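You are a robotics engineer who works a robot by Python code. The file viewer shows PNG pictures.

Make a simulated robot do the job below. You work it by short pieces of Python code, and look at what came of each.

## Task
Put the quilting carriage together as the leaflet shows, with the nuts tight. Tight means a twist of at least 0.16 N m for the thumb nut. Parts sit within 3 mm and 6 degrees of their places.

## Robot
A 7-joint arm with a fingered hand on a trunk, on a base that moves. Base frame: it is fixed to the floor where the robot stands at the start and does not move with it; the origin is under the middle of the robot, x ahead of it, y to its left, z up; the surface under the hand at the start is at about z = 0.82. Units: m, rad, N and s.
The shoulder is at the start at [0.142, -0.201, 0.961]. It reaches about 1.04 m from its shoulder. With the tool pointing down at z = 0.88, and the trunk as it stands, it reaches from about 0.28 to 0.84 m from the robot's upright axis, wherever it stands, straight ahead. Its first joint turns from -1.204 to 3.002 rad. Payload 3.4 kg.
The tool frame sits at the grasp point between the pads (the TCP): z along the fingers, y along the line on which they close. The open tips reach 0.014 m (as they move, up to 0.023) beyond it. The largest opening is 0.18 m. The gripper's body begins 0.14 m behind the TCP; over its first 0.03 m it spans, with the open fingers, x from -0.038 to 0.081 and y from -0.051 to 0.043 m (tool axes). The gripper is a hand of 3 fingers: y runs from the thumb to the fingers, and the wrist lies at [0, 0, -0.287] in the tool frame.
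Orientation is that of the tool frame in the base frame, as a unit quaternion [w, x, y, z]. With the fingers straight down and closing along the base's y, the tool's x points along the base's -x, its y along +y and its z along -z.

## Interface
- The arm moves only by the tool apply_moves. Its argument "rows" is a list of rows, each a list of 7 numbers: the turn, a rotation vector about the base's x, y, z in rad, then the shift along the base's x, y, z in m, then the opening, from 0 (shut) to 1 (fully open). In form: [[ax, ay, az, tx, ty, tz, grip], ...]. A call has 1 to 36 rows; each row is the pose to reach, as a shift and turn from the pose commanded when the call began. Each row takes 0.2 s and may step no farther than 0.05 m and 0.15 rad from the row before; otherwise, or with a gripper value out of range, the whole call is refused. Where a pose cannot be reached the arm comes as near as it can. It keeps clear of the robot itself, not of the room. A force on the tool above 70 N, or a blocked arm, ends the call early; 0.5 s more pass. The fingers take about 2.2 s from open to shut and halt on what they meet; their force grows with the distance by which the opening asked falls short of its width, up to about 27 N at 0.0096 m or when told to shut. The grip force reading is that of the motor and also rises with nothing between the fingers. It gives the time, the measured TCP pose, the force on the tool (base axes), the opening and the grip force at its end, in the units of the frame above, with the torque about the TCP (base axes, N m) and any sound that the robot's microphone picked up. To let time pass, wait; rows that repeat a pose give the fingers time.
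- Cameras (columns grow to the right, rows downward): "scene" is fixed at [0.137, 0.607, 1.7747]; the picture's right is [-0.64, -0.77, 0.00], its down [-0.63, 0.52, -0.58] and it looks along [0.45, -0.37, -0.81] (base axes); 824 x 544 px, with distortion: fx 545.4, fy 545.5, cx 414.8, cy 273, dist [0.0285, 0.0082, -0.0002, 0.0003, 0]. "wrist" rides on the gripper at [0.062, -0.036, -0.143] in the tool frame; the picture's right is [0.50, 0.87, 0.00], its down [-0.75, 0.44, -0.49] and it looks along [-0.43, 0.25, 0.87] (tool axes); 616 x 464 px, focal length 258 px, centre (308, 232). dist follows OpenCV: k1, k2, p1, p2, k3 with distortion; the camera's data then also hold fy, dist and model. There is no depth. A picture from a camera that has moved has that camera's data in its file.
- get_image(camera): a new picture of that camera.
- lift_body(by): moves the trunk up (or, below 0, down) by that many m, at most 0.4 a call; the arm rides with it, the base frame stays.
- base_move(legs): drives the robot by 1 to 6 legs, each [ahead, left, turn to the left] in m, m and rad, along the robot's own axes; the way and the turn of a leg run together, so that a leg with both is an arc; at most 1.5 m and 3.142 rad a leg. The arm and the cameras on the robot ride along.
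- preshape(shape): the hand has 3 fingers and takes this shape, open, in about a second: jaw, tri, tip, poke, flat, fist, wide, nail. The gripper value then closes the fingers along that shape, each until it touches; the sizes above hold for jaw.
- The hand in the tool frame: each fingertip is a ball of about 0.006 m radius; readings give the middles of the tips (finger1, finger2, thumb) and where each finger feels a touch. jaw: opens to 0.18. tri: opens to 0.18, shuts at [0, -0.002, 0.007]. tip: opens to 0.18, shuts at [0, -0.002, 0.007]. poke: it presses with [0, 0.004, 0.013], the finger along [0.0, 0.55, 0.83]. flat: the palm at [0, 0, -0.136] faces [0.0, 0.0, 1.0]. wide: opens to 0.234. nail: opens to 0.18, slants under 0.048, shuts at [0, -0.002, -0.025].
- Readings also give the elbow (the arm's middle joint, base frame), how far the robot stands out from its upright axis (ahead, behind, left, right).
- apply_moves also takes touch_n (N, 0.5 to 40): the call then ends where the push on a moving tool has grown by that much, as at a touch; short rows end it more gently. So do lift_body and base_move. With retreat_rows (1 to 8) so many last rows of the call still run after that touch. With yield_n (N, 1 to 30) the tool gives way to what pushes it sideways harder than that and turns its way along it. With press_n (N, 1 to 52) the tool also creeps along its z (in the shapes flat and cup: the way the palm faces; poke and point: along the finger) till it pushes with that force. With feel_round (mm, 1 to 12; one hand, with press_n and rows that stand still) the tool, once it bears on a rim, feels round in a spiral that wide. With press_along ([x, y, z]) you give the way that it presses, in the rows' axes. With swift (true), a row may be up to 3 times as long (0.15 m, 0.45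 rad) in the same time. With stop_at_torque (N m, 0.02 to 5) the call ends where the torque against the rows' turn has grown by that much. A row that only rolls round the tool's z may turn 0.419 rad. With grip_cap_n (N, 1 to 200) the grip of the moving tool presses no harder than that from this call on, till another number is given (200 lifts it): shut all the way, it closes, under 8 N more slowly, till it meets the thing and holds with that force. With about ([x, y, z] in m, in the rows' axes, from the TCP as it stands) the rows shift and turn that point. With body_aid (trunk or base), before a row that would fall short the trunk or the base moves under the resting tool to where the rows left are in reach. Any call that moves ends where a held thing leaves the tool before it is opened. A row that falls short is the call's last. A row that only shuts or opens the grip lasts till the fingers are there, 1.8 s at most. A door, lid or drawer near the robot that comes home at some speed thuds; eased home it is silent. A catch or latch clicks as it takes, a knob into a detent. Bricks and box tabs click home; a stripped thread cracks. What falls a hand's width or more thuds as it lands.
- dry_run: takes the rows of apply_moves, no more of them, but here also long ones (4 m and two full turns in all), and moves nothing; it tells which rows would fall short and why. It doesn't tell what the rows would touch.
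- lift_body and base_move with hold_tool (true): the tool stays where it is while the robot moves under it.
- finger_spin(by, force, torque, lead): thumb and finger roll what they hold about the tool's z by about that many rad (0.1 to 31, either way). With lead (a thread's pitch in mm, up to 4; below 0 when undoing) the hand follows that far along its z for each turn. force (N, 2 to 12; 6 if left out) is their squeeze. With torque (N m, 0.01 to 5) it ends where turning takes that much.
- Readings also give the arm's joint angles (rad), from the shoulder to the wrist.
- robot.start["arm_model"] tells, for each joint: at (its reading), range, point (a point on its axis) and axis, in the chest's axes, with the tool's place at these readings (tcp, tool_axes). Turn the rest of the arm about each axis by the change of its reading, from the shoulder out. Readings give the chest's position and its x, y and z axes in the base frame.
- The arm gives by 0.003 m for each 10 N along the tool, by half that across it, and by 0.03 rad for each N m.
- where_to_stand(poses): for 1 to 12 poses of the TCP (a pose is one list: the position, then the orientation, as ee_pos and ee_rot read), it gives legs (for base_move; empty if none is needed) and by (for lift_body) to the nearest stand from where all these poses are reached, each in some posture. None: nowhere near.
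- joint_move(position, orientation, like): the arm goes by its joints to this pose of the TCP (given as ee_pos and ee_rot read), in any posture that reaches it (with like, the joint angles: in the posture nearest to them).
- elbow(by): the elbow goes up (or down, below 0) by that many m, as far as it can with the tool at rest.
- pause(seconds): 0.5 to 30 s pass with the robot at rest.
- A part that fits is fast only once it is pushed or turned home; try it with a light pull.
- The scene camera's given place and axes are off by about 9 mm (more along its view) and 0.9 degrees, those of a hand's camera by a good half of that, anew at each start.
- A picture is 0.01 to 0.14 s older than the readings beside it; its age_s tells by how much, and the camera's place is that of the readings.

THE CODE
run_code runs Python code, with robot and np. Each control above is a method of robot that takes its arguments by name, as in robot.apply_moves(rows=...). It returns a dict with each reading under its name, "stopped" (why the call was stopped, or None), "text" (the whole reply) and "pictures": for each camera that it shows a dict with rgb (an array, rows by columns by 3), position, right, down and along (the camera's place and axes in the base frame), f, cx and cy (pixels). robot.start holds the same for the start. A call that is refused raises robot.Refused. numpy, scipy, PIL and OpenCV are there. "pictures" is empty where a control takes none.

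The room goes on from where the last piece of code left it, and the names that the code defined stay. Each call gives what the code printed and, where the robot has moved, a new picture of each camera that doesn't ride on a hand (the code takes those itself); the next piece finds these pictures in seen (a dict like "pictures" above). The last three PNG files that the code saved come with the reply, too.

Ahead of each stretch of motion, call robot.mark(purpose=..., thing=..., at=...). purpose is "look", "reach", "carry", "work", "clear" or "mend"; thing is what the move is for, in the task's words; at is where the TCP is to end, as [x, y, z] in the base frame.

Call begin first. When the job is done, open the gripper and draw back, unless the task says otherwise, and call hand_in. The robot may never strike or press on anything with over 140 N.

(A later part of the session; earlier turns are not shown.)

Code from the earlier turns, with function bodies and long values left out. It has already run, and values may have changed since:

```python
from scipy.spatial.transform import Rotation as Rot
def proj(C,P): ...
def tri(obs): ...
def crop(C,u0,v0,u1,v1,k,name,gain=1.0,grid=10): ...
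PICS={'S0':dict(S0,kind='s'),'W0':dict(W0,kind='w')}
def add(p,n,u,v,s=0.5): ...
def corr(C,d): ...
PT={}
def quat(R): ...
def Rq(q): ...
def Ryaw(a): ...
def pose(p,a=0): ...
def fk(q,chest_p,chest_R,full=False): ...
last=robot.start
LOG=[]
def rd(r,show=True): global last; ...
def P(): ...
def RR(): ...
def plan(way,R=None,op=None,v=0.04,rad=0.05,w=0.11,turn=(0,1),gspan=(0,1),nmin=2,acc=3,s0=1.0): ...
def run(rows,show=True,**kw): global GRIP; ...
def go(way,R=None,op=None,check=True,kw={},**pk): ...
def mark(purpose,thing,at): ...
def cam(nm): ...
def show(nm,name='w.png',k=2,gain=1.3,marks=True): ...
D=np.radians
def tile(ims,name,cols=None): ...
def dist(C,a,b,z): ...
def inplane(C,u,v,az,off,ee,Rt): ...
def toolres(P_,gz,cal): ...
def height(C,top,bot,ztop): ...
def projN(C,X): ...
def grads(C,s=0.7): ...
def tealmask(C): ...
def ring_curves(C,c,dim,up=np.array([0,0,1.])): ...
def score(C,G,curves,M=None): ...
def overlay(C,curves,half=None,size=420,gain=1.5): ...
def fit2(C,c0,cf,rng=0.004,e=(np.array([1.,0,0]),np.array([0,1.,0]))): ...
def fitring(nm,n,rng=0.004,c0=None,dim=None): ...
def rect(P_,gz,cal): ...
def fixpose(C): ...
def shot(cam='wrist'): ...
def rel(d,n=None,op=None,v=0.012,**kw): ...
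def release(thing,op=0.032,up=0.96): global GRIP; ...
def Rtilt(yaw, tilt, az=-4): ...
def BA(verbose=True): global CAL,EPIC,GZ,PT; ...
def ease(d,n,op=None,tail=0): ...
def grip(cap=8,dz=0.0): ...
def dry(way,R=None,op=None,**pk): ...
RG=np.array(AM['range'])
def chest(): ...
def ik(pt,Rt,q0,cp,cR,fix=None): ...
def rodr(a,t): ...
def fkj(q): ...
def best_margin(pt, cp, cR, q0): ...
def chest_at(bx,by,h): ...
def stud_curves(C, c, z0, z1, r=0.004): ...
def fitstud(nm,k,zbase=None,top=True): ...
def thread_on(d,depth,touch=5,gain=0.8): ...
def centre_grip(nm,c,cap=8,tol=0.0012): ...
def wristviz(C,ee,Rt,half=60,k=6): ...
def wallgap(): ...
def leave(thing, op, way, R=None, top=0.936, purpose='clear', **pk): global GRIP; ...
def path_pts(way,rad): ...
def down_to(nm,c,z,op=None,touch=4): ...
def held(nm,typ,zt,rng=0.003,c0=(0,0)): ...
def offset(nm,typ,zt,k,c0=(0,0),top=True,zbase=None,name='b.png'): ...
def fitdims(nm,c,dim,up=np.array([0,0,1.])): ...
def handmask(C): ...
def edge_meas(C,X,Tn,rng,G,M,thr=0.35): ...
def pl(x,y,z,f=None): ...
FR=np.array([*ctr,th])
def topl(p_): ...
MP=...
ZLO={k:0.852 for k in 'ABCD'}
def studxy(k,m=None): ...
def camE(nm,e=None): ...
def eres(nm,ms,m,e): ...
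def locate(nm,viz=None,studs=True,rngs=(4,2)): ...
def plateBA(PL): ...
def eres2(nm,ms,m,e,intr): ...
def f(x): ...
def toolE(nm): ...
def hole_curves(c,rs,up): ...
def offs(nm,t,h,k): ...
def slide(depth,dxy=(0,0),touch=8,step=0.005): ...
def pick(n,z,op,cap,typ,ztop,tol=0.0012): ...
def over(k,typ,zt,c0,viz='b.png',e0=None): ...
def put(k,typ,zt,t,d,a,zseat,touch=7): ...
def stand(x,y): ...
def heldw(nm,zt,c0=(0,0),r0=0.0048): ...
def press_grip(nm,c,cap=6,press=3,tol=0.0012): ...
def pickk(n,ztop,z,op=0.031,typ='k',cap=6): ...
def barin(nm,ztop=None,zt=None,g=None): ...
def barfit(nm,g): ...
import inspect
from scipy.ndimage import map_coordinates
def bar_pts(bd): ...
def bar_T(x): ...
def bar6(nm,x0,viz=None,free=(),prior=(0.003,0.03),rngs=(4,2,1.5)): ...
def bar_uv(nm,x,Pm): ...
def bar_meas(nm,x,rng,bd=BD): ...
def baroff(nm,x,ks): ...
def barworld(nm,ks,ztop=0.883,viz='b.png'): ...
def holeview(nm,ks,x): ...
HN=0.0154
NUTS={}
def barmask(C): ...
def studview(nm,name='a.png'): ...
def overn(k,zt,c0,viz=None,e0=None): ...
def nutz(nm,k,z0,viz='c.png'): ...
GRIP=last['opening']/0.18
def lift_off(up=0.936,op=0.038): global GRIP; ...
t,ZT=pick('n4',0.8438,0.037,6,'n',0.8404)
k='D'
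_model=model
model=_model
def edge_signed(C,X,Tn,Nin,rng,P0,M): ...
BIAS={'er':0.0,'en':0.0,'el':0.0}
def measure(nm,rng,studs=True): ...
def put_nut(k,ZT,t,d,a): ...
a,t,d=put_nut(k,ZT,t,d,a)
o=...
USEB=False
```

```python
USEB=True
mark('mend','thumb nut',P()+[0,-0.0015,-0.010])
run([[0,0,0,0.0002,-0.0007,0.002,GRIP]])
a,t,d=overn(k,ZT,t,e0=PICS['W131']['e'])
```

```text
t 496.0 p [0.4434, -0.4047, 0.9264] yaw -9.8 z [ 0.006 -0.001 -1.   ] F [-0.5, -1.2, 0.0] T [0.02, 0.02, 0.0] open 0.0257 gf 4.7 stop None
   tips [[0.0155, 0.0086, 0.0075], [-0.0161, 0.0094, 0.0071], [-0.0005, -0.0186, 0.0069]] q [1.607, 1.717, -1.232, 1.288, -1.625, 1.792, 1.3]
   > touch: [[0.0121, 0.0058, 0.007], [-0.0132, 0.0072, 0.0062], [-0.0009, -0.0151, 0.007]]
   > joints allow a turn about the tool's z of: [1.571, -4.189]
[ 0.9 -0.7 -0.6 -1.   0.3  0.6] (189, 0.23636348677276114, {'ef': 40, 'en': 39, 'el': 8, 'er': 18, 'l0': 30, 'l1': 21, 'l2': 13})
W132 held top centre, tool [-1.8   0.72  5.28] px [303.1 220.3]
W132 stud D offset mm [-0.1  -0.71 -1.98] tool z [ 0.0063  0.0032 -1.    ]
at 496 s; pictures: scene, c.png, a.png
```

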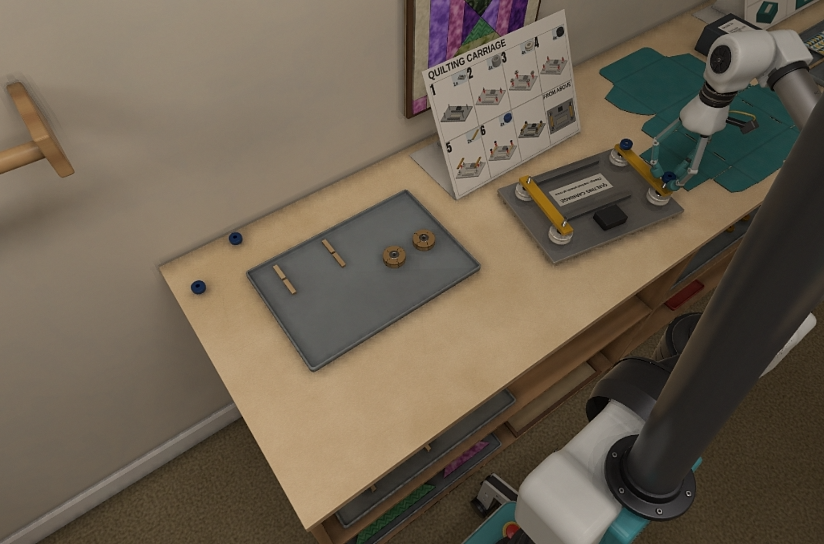

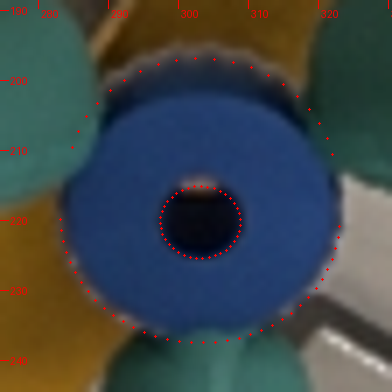

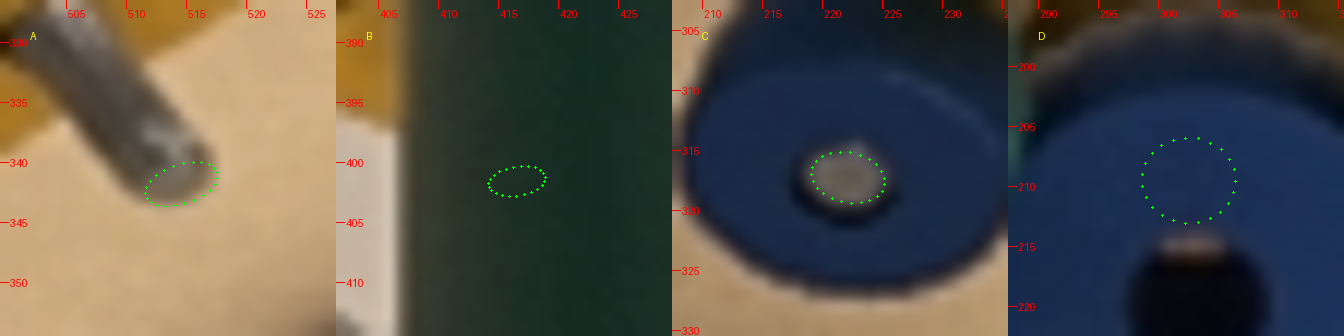

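```python
mark('carry','thumb nut',P()+[0,-0.0007,-0.013])
run([[0,0,0,0.0002,-0.0007,-z,GRIP] for z in(0.0005,0.002,0.004,0.006,0.009,0.012,0.0145)],touch_n=4)
a,t,d=overn(k,ZT,t,e0=PICS[a]['e'])
```

```text
t 498.0 p [0.4425, -0.4054, 0.9117] yaw -9.8 z [ 0.006 -0.001 -1.   ] F [2.1, 0.7, 2.1] T [0.04, -0.01, -0.02] open 0.0263 gf 6.4 stop None
   tips [[0.0151, 0.0078, 0.0063], [-0.0161, 0.0094, 0.0071], [-0.0005, -0.0186, 0.0069]] q [1.588, 1.724, -1.257, 1.292, -1.607, 1.751, 1.299]
   > touch: [[0.0123, 0.0062, 0.0074], [-0.0132, 0.007, 0.0068], [-0.0013, -0.0157, 0.0073]]
   > joints allow a turn about the tool's z of: [1.571, -4.189]
[ 1.5 -1.2 -0.2 -2.7  1.7 -0.7] (197, 0.2420705375193956, {'ef': 41, 'en': 42, 'el': 8, 'er': 25, 'l0': 28, 'l1': 22, 'l2': 11})
W133 held top centre, tool [-2.37  0.62  5.28] px [302.6 220.9]
W133 stud D offset mm [-1.27  0.15 10.65] tool z [ 0.0066  0.003  -1.    ]
at 498 s; pictures: scene, c.png, a.png
```

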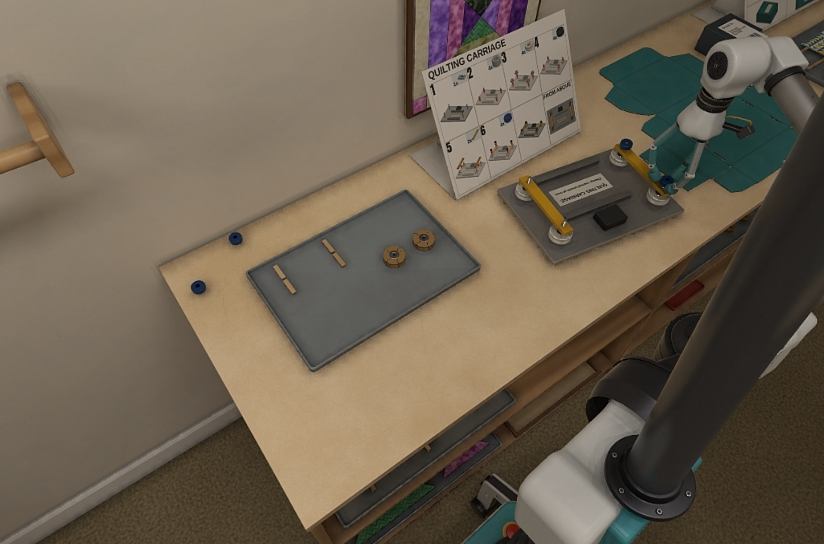

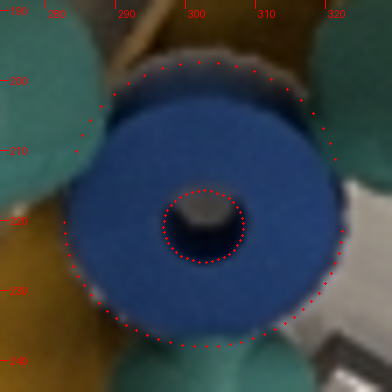

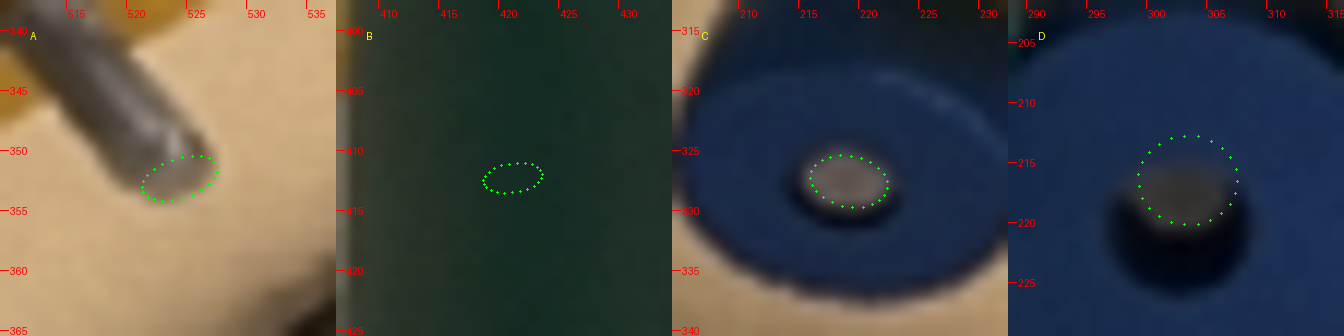

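```python
mark('work','thumb nut',P()-[0,0,0.006])
r=rd(robot.finger_spin(by=31,torque=0.24,lead=0.7)); GRIP=last['opening']/0.18
a=shot(); PICS[a]['hold']=28; o=locate(a,None,rngs=(4,2,2)); print(np.round(o[0]*1000,1),o[1:])
z2=nutz(a,'D',0.9025)[2]; studview(a); show(a,'w.png',marks=False)
```

```text
t 558.2 p [0.4445, -0.4083, 0.9073] yaw -80.0 z [-0.01   0.003 -1.   ] F [-0.2, 0.3, -0.2] T [0.04, 0.01, 0.03] open 0.0368 gf 0.0 stop None
   tips [[0.0215, 0.0126, 0.0069], [-0.0199, 0.0122, 0.0063], [-0.0005, -0.0243, 0.0071]] q [0.211, 2.128, -0.73, 1.325, -0.824, 1.196, 2.332]
   > mean force: [-0.56, 0.71, -0.47]
   > fingers rolled: 16.93
   > strokes: 6
[-0.6 -4.3 -0.6 -8.2  8.5  1. ] (170, 0.12176757314862263, {'ef': 24, 'en': 47, 'er': 30, 'l0': 32, 'l1': 17, 'l2': 16})
W134 nut top on axis z 0.9031 miss mm [0.27 0.22] in tool [0.8 1.1 3.2] ee [ 0.4434 -0.4053  0.9063]
at 558 s; pictures: scene, c.png, a.png, w.png
```

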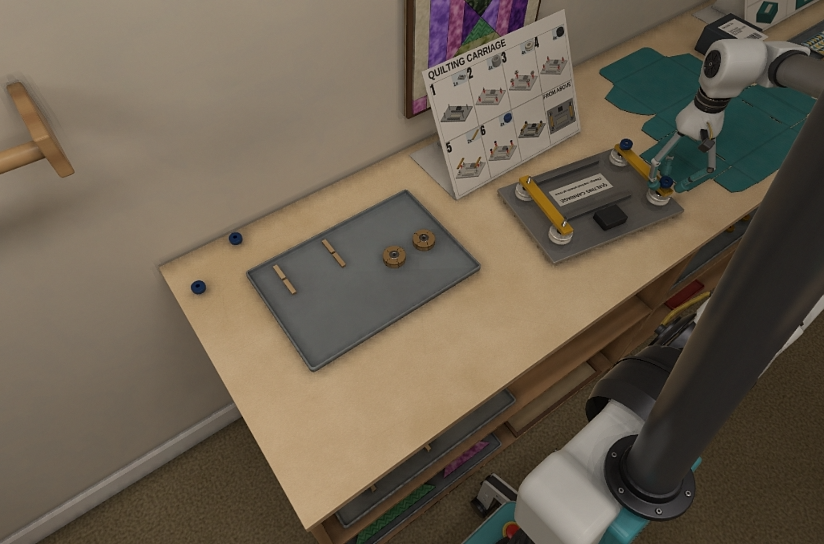

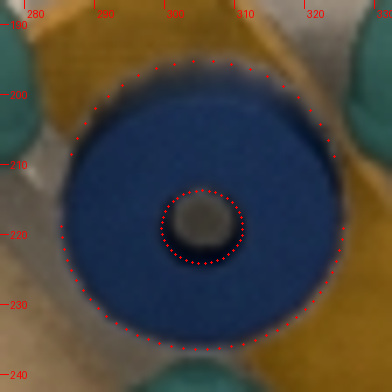

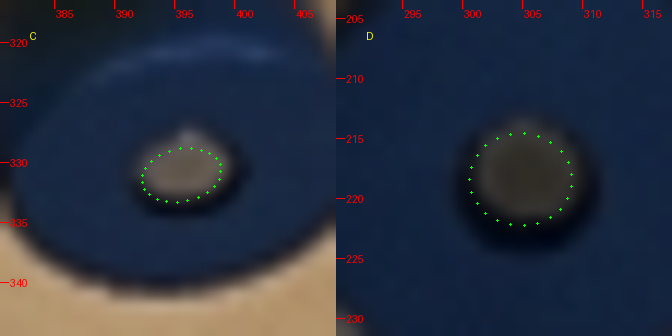

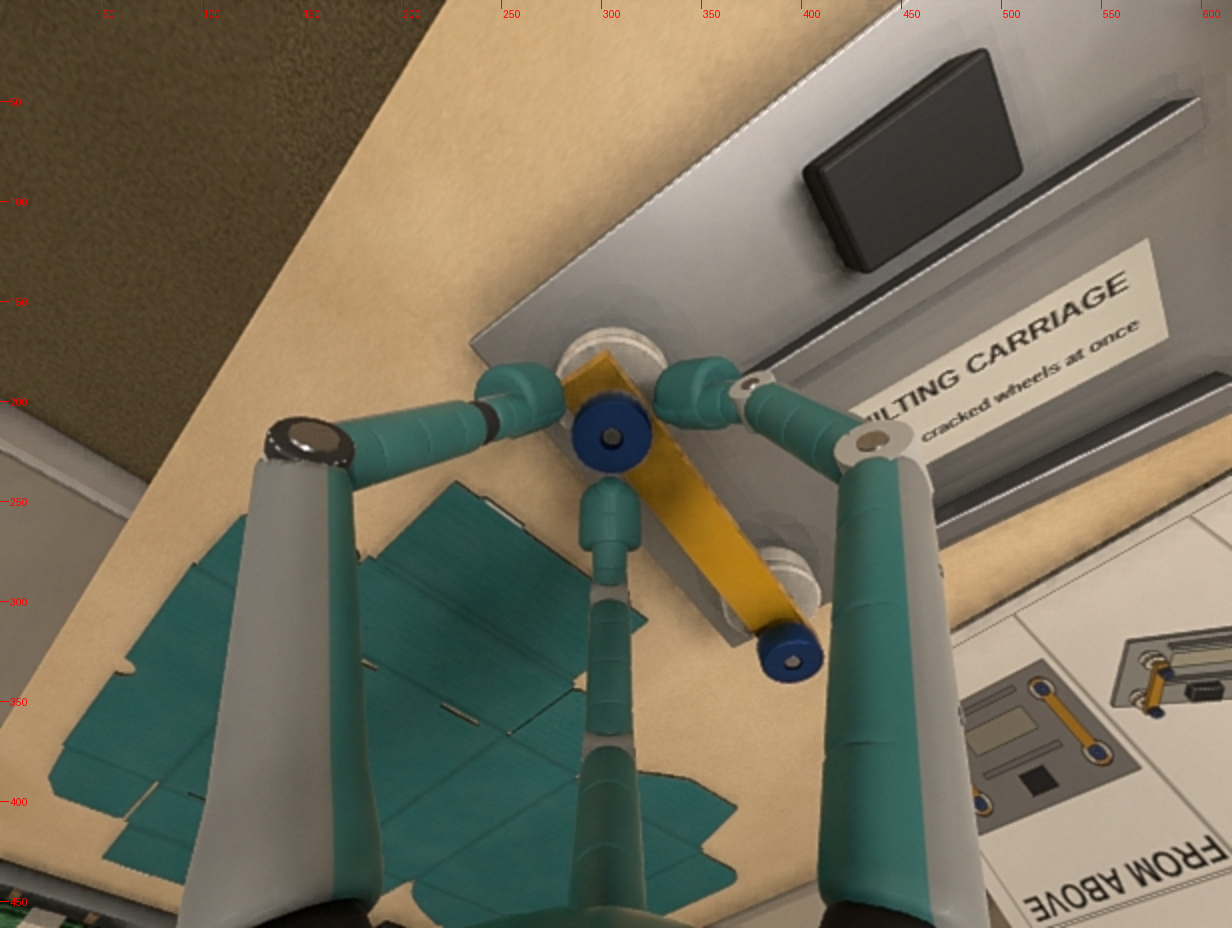

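```python
print(last['text']); s=shot('scene'); crop(PICS[s],560,20,824,544,2,'a.png',1.3,0)
print([ (l['t'],l.get('elbow')) for l in LOG[-6:]])
print(robot.start['arm_model'])
```

```text
t: 558.2
ee_pos: [0.4445, -0.4083, 0.9073]
ee_rot: [-0.005, 0.643, 0.766, -0.002]
force: [-0.2, 0.3, -0.2]
mean force: [-0.56, 0.71, -0.47]
wrist_torque: [0.04, 0.01, 0.03]
opening: 0.0368
grip_force: 0.0
shape: tip
fingertips: [[0.0215, 0.0126, 0.0069], [-0.0199, 0.0122, 0.0063], [-0.0005, -0.0243, 0.0071]]
joint angles: [0.211, 2.128, -0.73, 1.325, -0.824, 1.196, 2.332]
elbow: [0.1486, -0.2311, 1.313]
trunk travel left (down, up): [-0.235, 0.307]
robot x, y, heading: [0.08, 0.3057, -0.004]
stands out: [0.426, 0.269, 0.245, 0.821]
chest position: [0.1236, 0.2982, 1.1292]
chest axes: [[0.9895, -0.0076, -0.1443], [0.0087, 0.9999, 0.0068], [0.1443, -0.008, 0.9895]]
fingers rolled: 16.93
strokes: 6
[(492.0, [0.1141, -0.2802, 1.1403]), (493.7, [0.1119, -0.2797, 1.1376]), (495.2, [0.112, -0.2811, 1.1383]), (496.0, [0.1109, -0.2785, 1.1379]), (498.0, [0.1061, -0.2759, 1.1399]), (558.2, [0.1486, -0.2311, 1.313])]
{'at': [2.90754, 0.59132, -1.58825, 1.58074, -0.75852, 2.00905, 2.74331], 'range': [[-1.15192, 2.96706], [-0.40143, 2.56563], [-2.56563, 2.56563], [0.03491, 2.51327], [-2.86234, 2.86234], [-2.00713, 2.00713], [-3.00197, 3.00197]], 'point': [[0.0149, -0.1226, -0.0005], [0.0148, -0.1976, -0.0002], [0.0365, -0.2616, 0.0933], [0.0917, -0.3845, 0.3288], [0.114, -0.3069, 0.415], [0.0931, -0.079, 0.5168], [0.1162, -0.0793, 0.4668]], 'axis': [[-0.0015, -1.0, 0.0032], [0.9739, -0.0022, -0.2271], [0.1877, -0.5552, 0.8103], [-0.9715, 0.0167, 0.2364], [0.1429, 0.837, 0.5282], [-0.8352, 0.3883, -0.3894], [0.4202, -0.0061, -0.9074]], 'slides': [False, False, False, False, False, False, False], 'tcp':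 [0.2138, -0.0807, 0.2561], 'tool_axes': [[-0.9074, 0.0005, -0.4202], [0.0031, 1.0, -0.0053], [0.4202, -0.0061, -0.9074]]}
at 558 s; pictures: a.png
```

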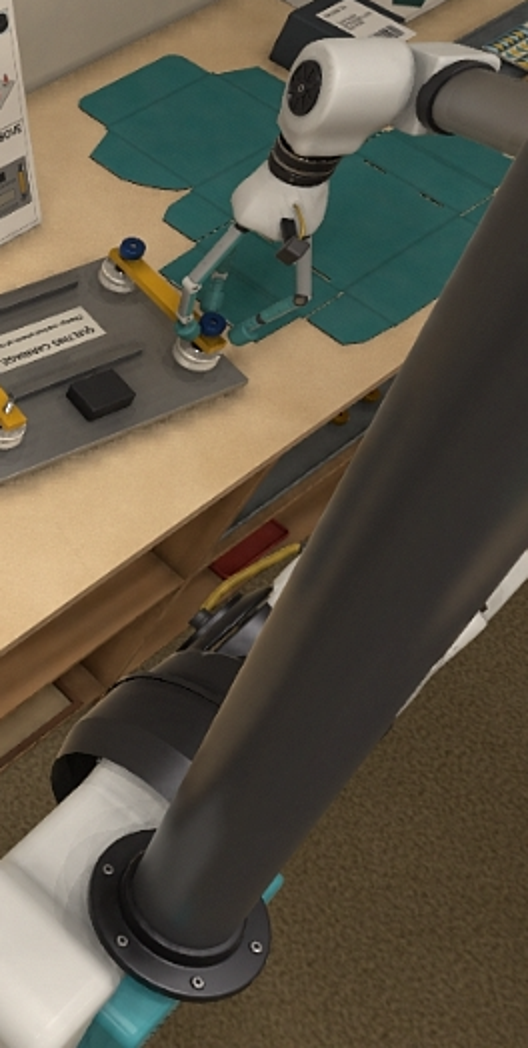

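```python
r=rd(robot.finger_spin(by=16,torque=0.24,lead=0.7)); GRIP=last['opening']/0.18; print(last['elbow'])
a=shot(); PICS[a]['hold']=28; o=locate(a,None,rngs=(4,2,2)); print(np.round(o[0]*1000,1),o[1:])
z2=nutz(a,'D',0.9025)[2]; studview(a); show(a,'w.png',marks=False)
```

```text
t 604.5 p [0.444, -0.4065, 0.9026] yaw -43.3 z [-0.021  0.013 -1.   ] F [-0.3, 0.1, 0.0] T [-0.01, -0.01, 0.0] open 0.0349 gf 0.0 stop the twist at the wrist rose to the torque asked for
   tips [[0.0196, 0.0117, 0.0068], [-0.0204, 0.0121, 0.0089], [0.0001, -0.0231, 0.0069]] q [0.152, 2.152, -0.742, 1.325, -0.757, 1.169, 1.656]
   > mean force: [-0.04, 0.34, 0.45]
   > fingers rolled: 9.111
   > strokes: 5
   > stopped: the twist at the wrist rose to the torque asked for
[0.1574, -0.2286, 1.3196]
[ 1.1 -3.2  0.5 -4.3  3.4  0.7] (220, 0.24548786858794713, {'ef': 26, 'en': 75, 'er': 72, 'l0': 9, 'l1': 12, 'l3': 16})
W136 nut top on axis z 0.9046 miss mm [0.03 0.12] in tool [-0.1  0.9 -3.2] ee [ 0.4433 -0.405   0.9014]
at 605 s; pictures: scene, c.png, a.png, w.png
```

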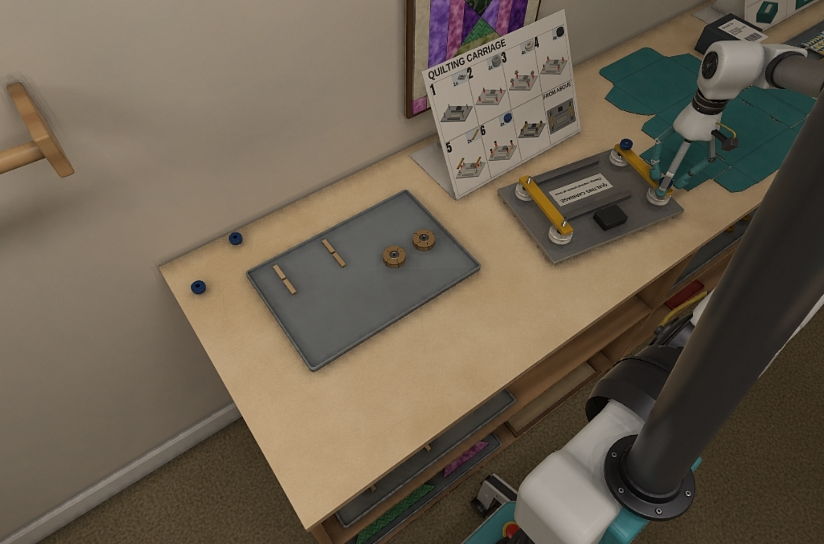

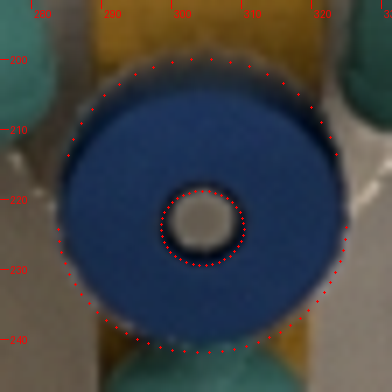

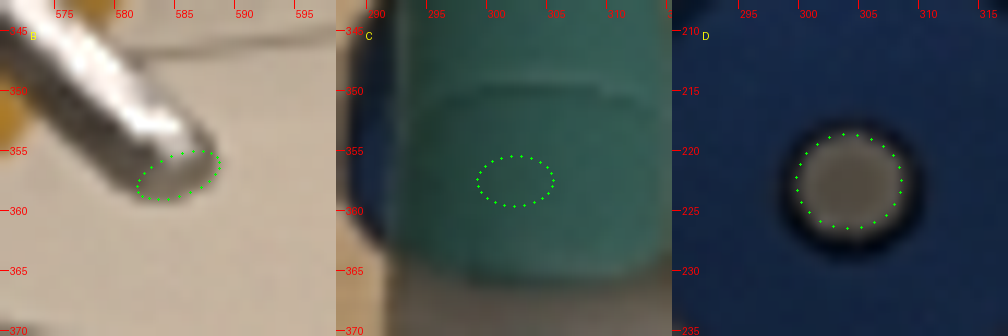

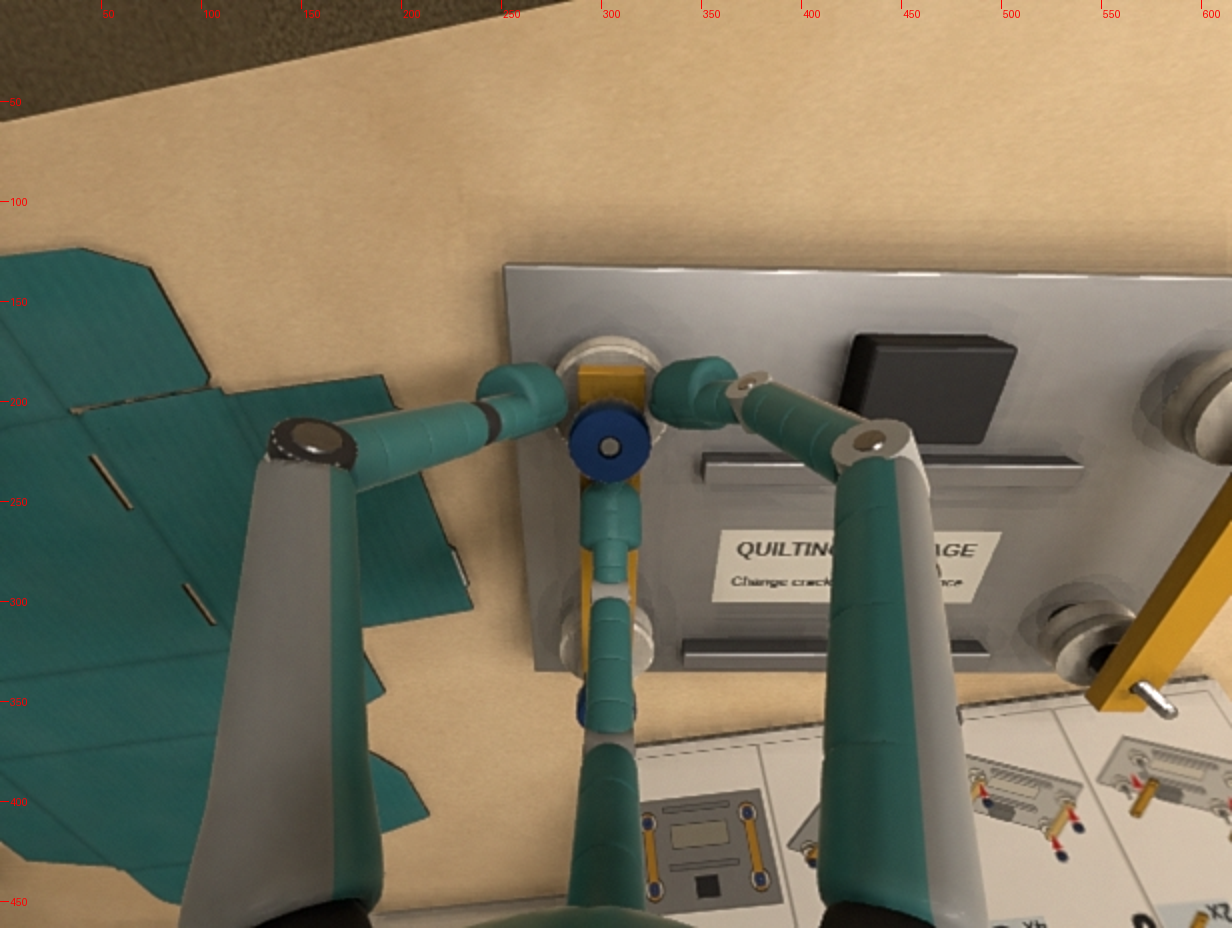

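```python
NUTS['D']=0.9027
lift_off(0.936,0.039)
def pose(p,R):
    q=Rot.from_matrix(R).as_quat(); return [float(x) for x in [*p,q[3],q[0],q[1],q[2]]]
n3,n2=PT['n3'],PT['n2']
for name,ps in {'n3+A':[pose([*n3[:2],0.838],Ryaw(D(26))),pose([*n3[:2],0.87],Ryaw(D(26))),pose([*studxy('A'),0.94],Ryaw(D(10))),pose([*studxy('A'),0.90],Ryaw(D(10)))],
  'n3+B':[pose([*n3[:2],0.838],Ryaw(D(26))),pose([*n3[:2],0.87],Ryaw(D(26))),pose([*studxy('B'),0.94],Ryaw(D(10))),pose([*studxy('B'),0.90],Ryaw(D(10)))],
  'n2+A':[pose([*n2[:2],0.838],Rtilt(26,10)),pose([*n2[:2],0.87],Rtilt(26,10)),pose([*studxy('A'),0.94],Ryaw(D(10))),pose([*studxy('A'),0.90],Ryaw(D(10)))],
  'n2+B':[pose([*n2[:2],0.838],Rtilt(26,10)),pose([*n2[:2],0.87],Rtilt(26,10)),pose([*studxy('B'),0.94],Ryaw(D(10))),pose([*studxy('B'),0.90],Ryaw(D(10)))],
  'n3':[pose([*n3[:2],0.838],Ryaw(D(26)))],'n2':[pose([*n2[:2],0.838],Rtilt(26,10))]}.items():
    print(name,robot.where_to_stand(poses=ps)['text'][:300])
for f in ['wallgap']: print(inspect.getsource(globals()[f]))
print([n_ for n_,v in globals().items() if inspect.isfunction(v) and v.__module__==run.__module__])
print([(l['t'],l['ee_pos'],l['chest position'][2],l['robot x, y, heading'][:2],l['joint angles']) for l in LOG if l['ee_pos'][0]>0.88 and l['ee_pos'][2]<0.85][::3])
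```

```text
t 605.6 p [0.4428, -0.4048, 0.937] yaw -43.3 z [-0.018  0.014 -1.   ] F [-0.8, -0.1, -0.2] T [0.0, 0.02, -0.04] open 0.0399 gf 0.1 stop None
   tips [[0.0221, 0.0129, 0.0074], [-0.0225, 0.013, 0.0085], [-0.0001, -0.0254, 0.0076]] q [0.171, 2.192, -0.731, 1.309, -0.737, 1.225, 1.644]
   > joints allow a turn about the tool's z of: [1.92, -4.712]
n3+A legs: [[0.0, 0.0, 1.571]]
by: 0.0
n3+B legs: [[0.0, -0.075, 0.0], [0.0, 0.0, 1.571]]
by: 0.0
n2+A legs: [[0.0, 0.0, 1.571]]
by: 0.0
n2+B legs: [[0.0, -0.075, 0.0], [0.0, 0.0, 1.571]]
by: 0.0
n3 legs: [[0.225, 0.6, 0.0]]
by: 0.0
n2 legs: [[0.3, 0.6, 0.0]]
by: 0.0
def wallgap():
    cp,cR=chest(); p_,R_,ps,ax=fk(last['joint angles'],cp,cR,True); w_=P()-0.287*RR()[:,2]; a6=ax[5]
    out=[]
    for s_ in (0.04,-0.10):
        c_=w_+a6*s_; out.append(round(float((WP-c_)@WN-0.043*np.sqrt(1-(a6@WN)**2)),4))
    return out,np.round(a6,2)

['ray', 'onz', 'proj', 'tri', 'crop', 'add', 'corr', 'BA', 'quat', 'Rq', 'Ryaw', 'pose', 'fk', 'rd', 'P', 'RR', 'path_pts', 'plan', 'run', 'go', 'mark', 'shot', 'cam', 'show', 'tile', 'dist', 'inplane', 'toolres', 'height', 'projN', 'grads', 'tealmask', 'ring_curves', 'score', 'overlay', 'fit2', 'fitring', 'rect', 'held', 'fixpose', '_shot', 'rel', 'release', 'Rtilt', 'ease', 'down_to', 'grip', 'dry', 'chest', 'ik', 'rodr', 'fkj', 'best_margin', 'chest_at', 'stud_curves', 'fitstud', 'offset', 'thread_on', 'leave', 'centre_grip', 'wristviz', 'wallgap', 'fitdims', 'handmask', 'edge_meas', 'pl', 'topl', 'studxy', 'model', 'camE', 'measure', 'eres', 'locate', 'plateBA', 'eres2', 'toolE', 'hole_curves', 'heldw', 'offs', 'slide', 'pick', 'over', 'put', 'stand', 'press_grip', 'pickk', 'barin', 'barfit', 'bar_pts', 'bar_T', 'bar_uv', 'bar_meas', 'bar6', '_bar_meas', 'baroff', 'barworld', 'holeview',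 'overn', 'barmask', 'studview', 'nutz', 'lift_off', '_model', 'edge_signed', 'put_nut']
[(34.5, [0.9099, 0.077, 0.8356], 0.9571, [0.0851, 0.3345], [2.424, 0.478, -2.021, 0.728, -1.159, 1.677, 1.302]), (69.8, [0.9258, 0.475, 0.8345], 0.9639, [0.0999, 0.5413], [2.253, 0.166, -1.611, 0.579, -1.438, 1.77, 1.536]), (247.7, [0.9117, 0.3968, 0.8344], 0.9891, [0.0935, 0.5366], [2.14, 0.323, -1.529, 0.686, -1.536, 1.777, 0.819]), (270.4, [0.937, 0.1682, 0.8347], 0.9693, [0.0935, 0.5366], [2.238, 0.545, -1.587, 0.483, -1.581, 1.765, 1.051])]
at 606 s; pictures: scene
```

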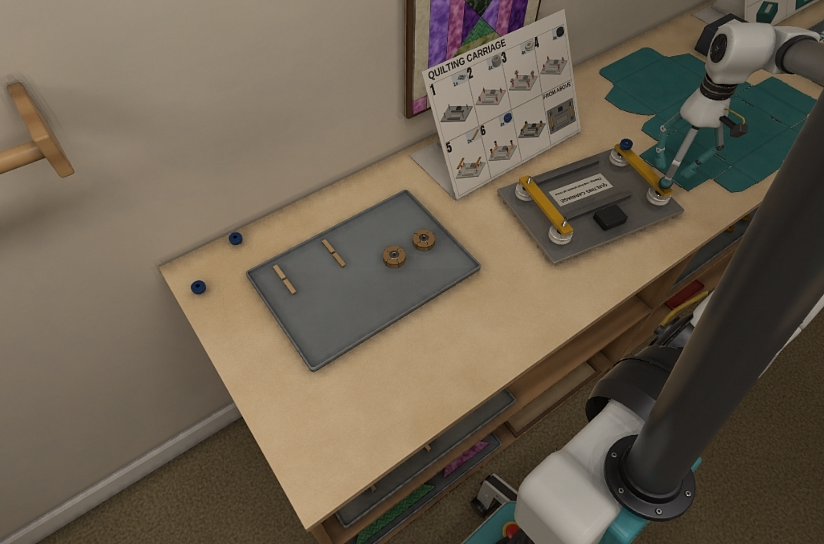

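```python
import itertools
seen_=set()
for l in LOG:
    key=(round(l['chest position'][2],2),round(l['robot x, y, heading'][1],2))
    if key not in seen_: seen_.add(key); print(l['t'],l['robot x, y, heading'],l['chest position'],np.round(l['chest axes'][0],3),l['trunk travel left (down, up)'])
```

```text
0.9 [-0.0018, 0.0004, -0.0] [0.1279, -0.0043, 0.9686] [ 0.909  0.002 -0.417] [-0.075, 0.467]
7.8 [-0.0018, 0.0004, -0.0] [0.1347, -0.0018, 0.9594] [ 0.9    0.001 -0.435] [-0.075, 0.467]
28.1 [0.0864, 0.3378, -0.002] [0.2186, 0.3299, 0.9585] [ 0.901  0.    -0.434] [-0.066, 0.476]
31.8 [0.0851, 0.3345, -0.004] [0.2216, 0.3325, 0.9571] [ 0.899 -0.001 -0.437] [-0.066, 0.476]
40.3 [0.0849, 0.3345, -0.002] [0.1389, 0.3319, 1.115] [ 0.986 -0.002 -0.164] [-0.22, 0.322]
59.0 [0.0851, 0.3345, -0.004] [0.1384, 0.3312, 1.1165] [ 0.987 -0.002 -0.163] [-0.218, 0.325]
61.2 [0.0997, 0.54, -0.001] [0.1518, 0.5355, 1.1156] [ 0.987 -0.002 -0.163] [-0.223, 0.32]
63.8 [0.0998, 0.5395, -0.001] [0.2283, 0.5344, 0.9672] [ 0.908 -0.001 -0.418] [-0.073, 0.47]
66.9 [0.0999, 0.5413, -0.005] [0.2309, 0.5342, 0.9639] [ 0.905 -0.002 -0.426] [-0.073, 0.47]
114.2 [0.0999, 0.5413, -0.005] [0.1416, 0.5346, 1.138] [ 0.991 -0.003 -0.134] [-0.229, 0.313]
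123.4 [0.0999, 0.5413, -0.005] [0.1377, 0.5299, 1.149] [ 0.993 -0.002 -0.12 ] [-0.245, 0.298]
161.7 [0.0672, 0.2009, -0.004] [0.1048, 0.1931, 1.1452] [ 0.992 -0.003 -0.123] [-0.252, 0.291]
184.6 [0.0633, 0.2, -0.007] [0.1057, 0.193, 1.1442] [ 0.992 -0.003 -0.126] [-0.252, 0.291]
242.7 [0.0936, 0.5366, -0.008] [0.2165, 0.5345, 0.9881] [ 0.925 -0.002 -0.379] [-0.096, 0.446]
255.0 [0.0936, 0.5366, -0.008] [0.2083, 0.5304, 0.9989] [ 0.934 -0.002 -0.358] [-0.096, 0.446]
278.5 [0.0799, 0.3057, -0.004] [0.129, 0.3, 1.1184] [ 0.987 -0.008 -0.159] [-0.225, 0.317]
323.2 [0.0799, 0.3057, -0.004] [0.1274, 0.3044, 1.1256] [ 0.988 -0.008 -0.151] [-0.23, 0.312]
at 606 s; pictures: none, as the robot has not moved
```

```python
print(RG)
qs={'n3':[2.2,0.15,-1.6,0.6,-1.45,1.75,1.5],'n2':[2.2,0.3,-1.55,0.4,-1.55,1.75,1.0],'A':[2.0,1.4,-1.4,0.9,-1.7,1.8,1.2],'B':[2.0,1.2,-1.4,0.6,-1.7,1.8,1.2]}
def marg(pt,cp,cR,q0):
    m,x=best_margin(np.array(pt),cp,cR,np.array(q0)); return round(float(m),2)
for bx,by in[(0.09,0.46),(0.098,0.54)]:
    for h in(0.0,0.03,0.06,0.09,0.12,0.15):
        cp,cR=chest_at(bx,by,h)
        print(bx,by,h,'n3',marg([*n3[:2],0.838],cp,cR,qs['n3']),marg([*n3[:2],0.87],cp,cR,qs['n3']),'A',marg([*studxy('A'),0.90],cp,cR,qs['A']),marg([*studxy('A'),0.938],cp,cR,qs['A']),'B',marg([*studxy('B'),0.90],cp,cR,qs['B']),marg([*studxy('B'),0.938],cp,cR,qs['B']))
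def reach(pt,Rt,cp,cR,q0):
    q,e=ik(np.array(pt),Rt,np.array(q0),cp,cR); return np.round(q,2).tolist(),round(e,3)
for tilt in(10,14,18):
    for h in(0.0,0.06,0.09,0.12,0.15):
        cp,cR=chest_at(0.098,0.54,h); print('n2 tilt',tilt,h,reach([*n2[:2],0.838],Rtilt(26,tilt),cp,cR,qs['n2']))
```

```text
[[ 0.8     2.9671]
 [-0.4014  1.75  ]
 [-2.5656  2.5656]
 [ 0.0349  2.5133]
 [-2.8623  2.8623]
 [-2.0071  2.0071]
 [-3.002   3.002 ]]
0.09 0.46 0.0 n3 0.22 -9.88 A -0.03 -0.07 B 0.05 0.01
0.09 0.46 0.03 n3 -9.0 -9.0 A 0.01 -0.02 B 0.14 0.09
0.09 0.46 0.06 n3 -9.0 -9.0 A 0.05 0.02 B 0.24 0.19
0.09 0.46 0.09 n3 -9.0 -9.0 A 0.08 0.06 B 0.31 0.25
0.09 0.46 0.12 n3 -9.0 -9.0 A 0.1 0.11 B 0.37 0.31
0.09 0.46 0.15 n3 -9.0 -9.0 A 0.12 0.15 B 0.42 0.37
0.098 0.54 0.0 n3 0.42 0.37 A -0.03 -0.33 B 0.09 0.06
0.098 0.54 0.03 n3 0.43 0.38 A 0.01 -0.02 B 0.19 0.14
0.098 0.54 0.06 n3 0.42 0.36 A 0.05 0.02 B 0.26 0.21
0.098 0.54 0.09 n3 0.25 0.17 A 0.09 0.07 B 0.31 0.26
0.098 0.54 0.12 n3 -9.0 -9.0 A 0.11 0.11 B 0.37 0.31
0.098 0.54 0.15 n3 -9.0 -9.0 A 0.13 0.16 B 0.42 0.36
n2 tilt 10 0.0 ([2.22, 0.32, -1.55, 0.67, -1.58, 1.63, 1.47], np.float64(0.0))
n2 tilt 10 0.06 ([2.01, 0.23, -1.58, 0.49, -1.58, 1.54, 1.37], np.float64(0.0))
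n2 tilt 10 0.09 ([1.91, 0.15, -1.58, 0.32, -1.58, 1.49, 1.29], np.float64(0.0))
n2 tilt 10 0.12 ([1.8, -0.01, -1.57, -0.01, -1.58, 1.43, 1.11], np.float64(0.012))
n2 tilt 10 0.15 ([1.69, -0.01, -1.56, -0.01, -1.58, 1.34, 1.11], np.float64(0.064))
n2 tilt 14 0.0 ([2.22, 0.38, -1.55, 0.82, -1.61, 1.57, 1.55], np.float64(0.0))
n2 tilt 14 0.06 ([2.02, 0.31, -1.59, 0.67, -1.61, 1.47, 1.48], np.float64(0.0))
n2 tilt 14 0.09 ([1.91, 0.26, -1.59, 0.56, -1.61, 1.43, 1.42], np.float64(0.0))
n2 tilt 14 0.12 ([1.8, 0.19, -1.58, 0.4, -1.61, 1.38, 1.34], np.float64(0.0))
n2 tilt 14 0.15 ([1.69, 0.01, -1.56, 0.03, -1.6, 1.33, 1.14], np.float64(0.0))
n2 tilt 18 0.0 ([2.22, 0.43, -1.55, 0.94, -1.64, 1.52, 1.62], np.float64(0.0))
n2 tilt 18 0.06 ([2.02, 0.37, -1.6, 0.81, -1.64, 1.41, 1.56], np.float64(0.0))
n2 tilt 18 0.09 ([1.91, 0.33, -1.59, 0.72, -1.66, 1.37, 1.52], np.float64(0.0))
n2 tilt 18 0.12 ([1.81, 0.28, -1.61, 0.6, -1.64, 1.31, 1.46], np.float64(0.0))
n2 tilt 18 0.15 ([1.69, 0.2, -1.59, 0.44, -1.65, 1.27, 1.37], np.float64(0.0))
at 606 s; pictures: none, as the robot has not moved
```

```python
mark('reach','thumb nut',[n3[0],n3[1],0.838])
stand(0.097,0.54)
rd(robot.lift_body(by=-0.085,hold_tool=True)); print(last['chest position'],last['elbow'])
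Rn=Ryaw(D(26))
way=[[0.52,-0.03,0.95],[0.74,0.25,0.93],[n3[0]-0.025,n3[1]-0.045,0.89],[n3[0],n3[1],0.866]]
pk=dict(rad=[0.05,0.15,0.04],turn=(0.05,0.9),v=0.047)
print(dry(way,Rn,**pk))
```

```text
t 607.9 p [0.4645, -0.1677, 0.9368] yaw -43.1 z [-0.02  0.01 -1.  ] F [0.3, 0.1, 0.1] T [0.01, -0.03, -0.04] open 0.0399 gf 0.0 stop None
   tips [[0.0221, 0.0129, 0.0074], [-0.0225, 0.013, 0.0085], [-0.0001, -0.0254, 0.0076]] q [0.169, 2.192, -0.731, 1.307, -0.737, 1.225, 1.644]
base [0.0949, 0.5443, -0.008] [0.445, 0.271, 0.257, 0.82]
t 609.9 p [0.4639, -0.1669, 0.9385] yaw -43.2 z [-0.017  0.011 -1.   ] F [-0.4, 0.1, 0.7] T [-0.02, -0.03, 0.01] open 0.0399 gf 0.1 stop None
   tips [[0.0221, 0.0129, 0.0074], [-0.0225, 0.013, 0.0085], [-0.0001, -0.0254, 0.0076]] q [0.424, 2.33, -0.815, 1.307, -0.672, 1.356, 1.559]
[0.1803, 0.5368, 1.0445] [0.179, 0.0483, 1.2868]
(20, 'would fall short: row 15, 16, 17, 18, 19, 20 (row 15: joint 2 at its end (1 is at the shoulder); short by 0.015 m and 0.017 rad; another posture of the arm reaches the last pose; with body_aid the robot looks for a place from which the rows are in reach)')
at 610 s; pictures: scene
```

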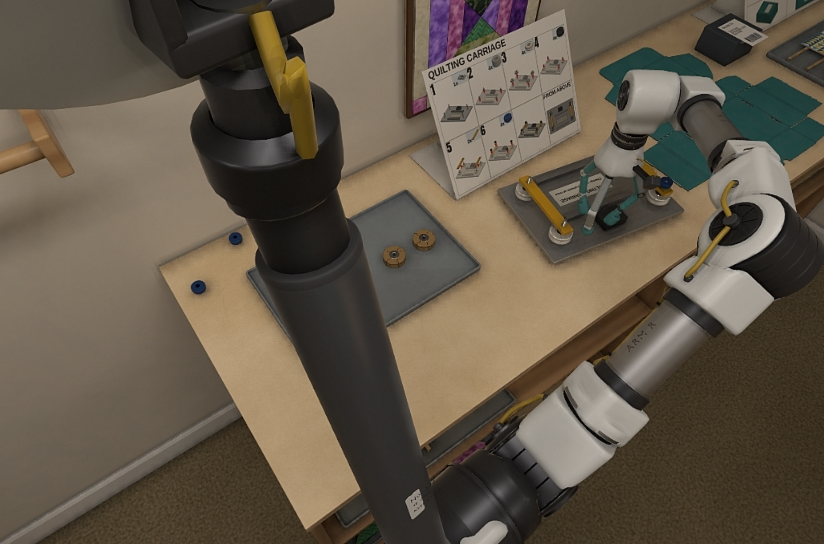

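```python
cp,cR=chest(); q=np.array(last['joint angles']); p0,R0=fk(q,cp,cR)
def nullstep(q,p0,R0,ds):
    J=np.zeros((6,7)); 
    for i in range(7):
        dq=q.copy(); dq[i]+=1e-5; p1,R1=fk(dq,cp,cR); pq,Rq_=fk(q,cp,cR); J[:,i]=np.r_[p1-pq,Rot.from_matrix(R1@Rq_.T).as_rotvec()]/1e-5
    return np.linalg.svd(J)[2][-1]
v0=None
for i in range(40):
    v=nullstep(q,p0,R0,0)
    if v0 is None: v=v*np.sign(v[0])
    elif v@v0<0: v=-v
    v0=v; q,e=ik(p0,R0,q+0.12*v,cp,cR)
    if i%2==1: print(np.round(q,2),np.round(fk(q,cp,cR,True)[2][3],3),round(e,3))
print(last['text'])
```

```text
[ 0.52  2.25 -0.74  1.28 -0.82  1.44  1.64] [0.161 0.025 1.261] 0.0
[ 0.61  2.16 -0.67  1.27 -0.97  1.53  1.7 ] [0.15  0.008 1.232] 0.0
[ 0.72  2.07 -0.61  1.25 -1.12  1.63  1.76] [ 0.143 -0.008  1.2  ] 0.0
[ 0.84  1.98 -0.56  1.24 -1.26  1.73  1.79] [ 0.142 -0.021  1.168] 0.0
[ 0.97  1.89 -0.54  1.23 -1.4   1.84  1.82] [ 0.145 -0.031  1.136] 0.0
[ 1.13  1.81 -0.56  1.23 -1.52  1.93  1.83] [ 0.152 -0.039  1.108] 0.0
[ 1.31  1.76 -0.64  1.23 -1.62  2.01  1.83] [ 0.16  -0.043  1.086] 0.0
[ 1.5   1.72 -0.75  1.23 -1.69  2.06  1.82] [ 0.166 -0.045  1.072] 0.0
[ 1.69  1.7  -0.88  1.24 -1.75  2.09  1.82] [ 0.171 -0.046  1.062] 0.0
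[ 1.87  1.68 -1.03  1.24 -1.79  2.12  1.81] [ 0.176 -0.046  1.054] 0.0
[ 2.06  1.67 -1.17  1.24 -1.82  2.15  1.81] [ 0.179 -0.047  1.048] 0.0
[ 2.24  1.67 -1.33  1.24 -1.85  2.17  1.8 ] [ 0.183 -0.047  1.042] 0.0
[ 2.42  1.67 -1.48  1.24 -1.88  2.19  1.79] [ 0.186 -0.047  1.037] 0.0
[ 2.6   1.67 -1.63  1.24 -1.91  2.2   1.79] [ 0.189 -0.047  1.033] 0.0
[ 2.78  1.67 -1.79  1.25 -1.94  2.22  1.78] [ 0.193 -0.047  1.028] 0.0
[ 2.96  1.68 -1.94  1.25 -1.97  2.24  1.77] [ 0.197 -0.047  1.022] 0.0
[ 3.15  1.69 -2.08  1.25 -2.02  2.27  1.76] [ 0.202 -0.046  1.016] 0.0
[ 3.33  1.71 -2.22  1.26 -2.07  2.3   1.74] [ 0.209 -0.045  1.008] 0.0
[ 3.51  1.74 -2.34  1.26 -2.15  2.34  1.71] [ 0.218 -0.044  0.998] 0.0
[ 3.69  1.78 -2.43  1.28 -2.26  2.4   1.66] [ 0.231 -0.041  0.986] 0.0
t: 609.9
ee_pos: [0.4639, -0.1669, 0.9385]
ee_rot: [-0.01, 0.368, 0.93, 0.002]
force: [-0.4, 0.1, 0.7]
wrist_torque: [-0.02, -0.03, 0.01]
opening: 0.0399
grip_force: 0.1
shape: tip
fingertips: [[0.0221, 0.0129, 0.0074], [-0.0225, 0.013, 0.0085], [-0.0001, -0.0254, 0.0076]]
joint angles: [0.424, 2.33, -0.815, 1.307, -0.672, 1.356, 1.559]
elbow: [0.179, 0.0483, 1.2868]
trunk travel left (down, up): [-0.15, 0.392]
robot x, y, heading: [0.0982, 0.5424, -0.001]
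stands out: [0.444, 0.27, 0.257, 0.814]
chest position: [0.1803, 0.5368, 1.0445]
chest axes: [[0.9618, -0.0024, -0.2739], [0.0043, 1.0, 0.0066], [0.2738, -0.0075, 0.9617]]
at 610 s; pictures: none, as the robot has not moved
```

```python
end=[[n3[0]-0.025,n3[1]-0.045,0.89],[n3[0],n3[1],0.866]]
for w0 in([[0.62,-0.10,0.95],[0.74,0.15,0.93]],[[0.66,-0.06,0.95],[0.82,0.2,0.92]],[[0.47,0.0,0.94],[0.62,0.3,0.90]],[[0.56,-0.02,0.94],[0.70,0.2,0.88]],[[0.45,0.1,0.95],[0.55,0.45,0.93]]):
    for R_,tn in((Rn,(0.05,0.9)),(Ryaw(D(100)),(0.05,0.7))):
        print(w0,dry(w0+end,R_,rad=[0.05,0.1,0.04],turn=tn,v=0.047))
```

```text
[[0.62, -0.1, 0.95], [0.74, 0.15, 0.93]] (21, 'would fall short: row 16, 17, 18, 19, 20, 21 (row 16: joint 2 at its end (1 is at the shoulder); short by 0.026 m and 0.052 rad; another posture of the arm reaches the last pose; with body_aid the robot looks for a place from which the rows are in reach)')
[[0.62, -0.1, 0.95], [0.74, 0.15, 0.93]] (27, 'would fall short: row 20, 21, 22, 23, 24, 25, 26, 27 (row 20: joint 2 at its end (1 is at the shoulder); short by 0.004 m and 0.0 rad; another posture of the arm reaches the last pose; with body_aid the robot looks for a place from which the rows are in reach)')
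[[0.66, -0.06, 0.95], [0.82, 0.2, 0.92]] (21, 'would fall short: row 15, 16, 17, 18, 19, 20, 21 (row 15: joint 2 at its end (1 is at the shoulder); short by 0.012 m and 0.017 rad; another posture of the arm reaches the last pose; with body_aid the robot looks for a place from which the rows are in reach)')
[[0.66, -0.06, 0.95], [0.82, 0.2, 0.92]] (27, 'would fall short: row 20, 21, 22, 23, 24, 25, 26, 27 (row 20: joint 2 at its end (1 is at the shoulder); short by 0.032 m and 0.0 rad; another posture of the arm reaches the last pose; with body_aid the robot looks for a place from which the rows are in reach)')
[[0.47, 0.0, 0.94], [0.62, 0.3, 0.9]] (21, 'would fall short: row 17, 18, 19, 20, 21 (row 17: joint 2 at its end (1 is at the shoulder); short by 0.048 m and 0.087 rad; another posture of the arm reaches the last pose; with body_aid the robot looks for a place from which the rows are in reach)')
[[0.47, 0.0, 0.94], [0.62, 0.3, 0.9]] (27, 'would fall short: row 21, 22, 23, 24, 25, 26, 27 (row 21: joint 2 at its end (1 is at the shoulder); short by 0.013 m and 0.0 rad; another posture of the arm reaches the last pose; with body_aid the robot looks for a place from which the rows are in reach)')
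[[0.56, -0.02, 0.94], [0.7, 0.2, 0.88]] (20, 'would fall short: row 15, 16, 17, 18, 19, 20 (row 15: joint 2 at its end (1 is at the shoulder); short by 0.006 m and 0.017 rad; another posture of the arm reaches the last pose; with body_aid the robot looks for a place from which the rows are in reach)')
[[0.56, -0.02, 0.94], [0.7, 0.2, 0.88]] (27, 'would fall short: row 21, 22, 23, 24, 25, 26, 27 (row 21: joint 2 at its end (1 is at the shoulder); short by 0.026 m and 0.0 rad; another posture of the arm reaches the last pose; with body_aid the robot looks for a place from which the rows are in reach)')
[[0.45, 0.1, 0.95], [0.55, 0.45, 0.93]] (24, 'would fall short: row 18, 19, 20, 21, 22, 23, 24 (row 18: joint 2 at its end (1 is at the shoulder); short by 0.015 m and 0.017 rad; another posture of the arm reaches the last pose; with body_aid the robot looks for a place from which the rows are in reach)')
[[0.45, 0.1, 0.95], [0.55, 0.45, 0.93]] (27, 'would fall short: row 20, 21, 22, 23, 24, 25, 26, 27 (row 20: joint 2 at its end (1 is at the shoulder); short by 0.009 m and 0.0 rad; another posture of the arm reaches the last pose; with body_aid the robot looks for a place from which the rows are in reach)')
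at 610 s; pictures: scene
```

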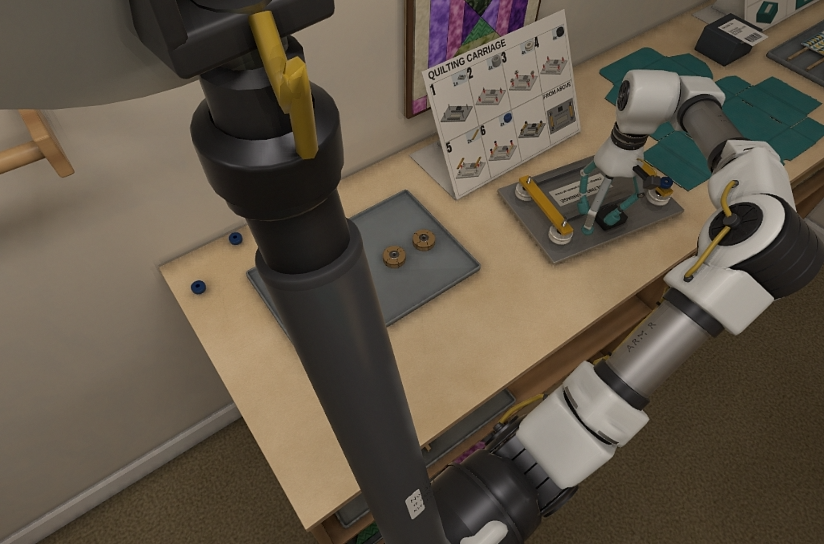

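```python
rd(robot.elbow(by=-0.18)); print(last['elbow'])
way=[[0.53,-0.05,0.945],[0.74,0.22,0.915],[n3[0]-0.025,n3[1]-0.045,0.888],[n3[0],n3[1],0.866]]
res=dry(way,Rn,**pk); print(res)
```

```text
t 611.8 p [0.4637, -0.1679, 0.9373] yaw -43.1 z [-0.016  0.013 -1.   ] F [0.2, -0.1, 0.5] T [0.0, 0.0, 0.0] open 0.0399 gf 0.1 stop None
   tips [[0.0221, 0.0129, 0.0074], [-0.0225, 0.013, 0.0085], [-0.0001, -0.0254, 0.0076]] q [1.126, 1.815, -0.557, 1.234, -1.518, 1.929, 1.831]
[0.156, -0.0358, 1.1109]
(20, 'would fall short: row 15, 16, 17, 18, 19, 20 (row 15: joint 2 at its end (1 is at the shoulder); short by 0.015 m and 0.035 rad; another posture of the arm reaches the last pose; with body_aid the robot looks for a place from which the rows are in reach)')
at 612 s; pictures: scene
```

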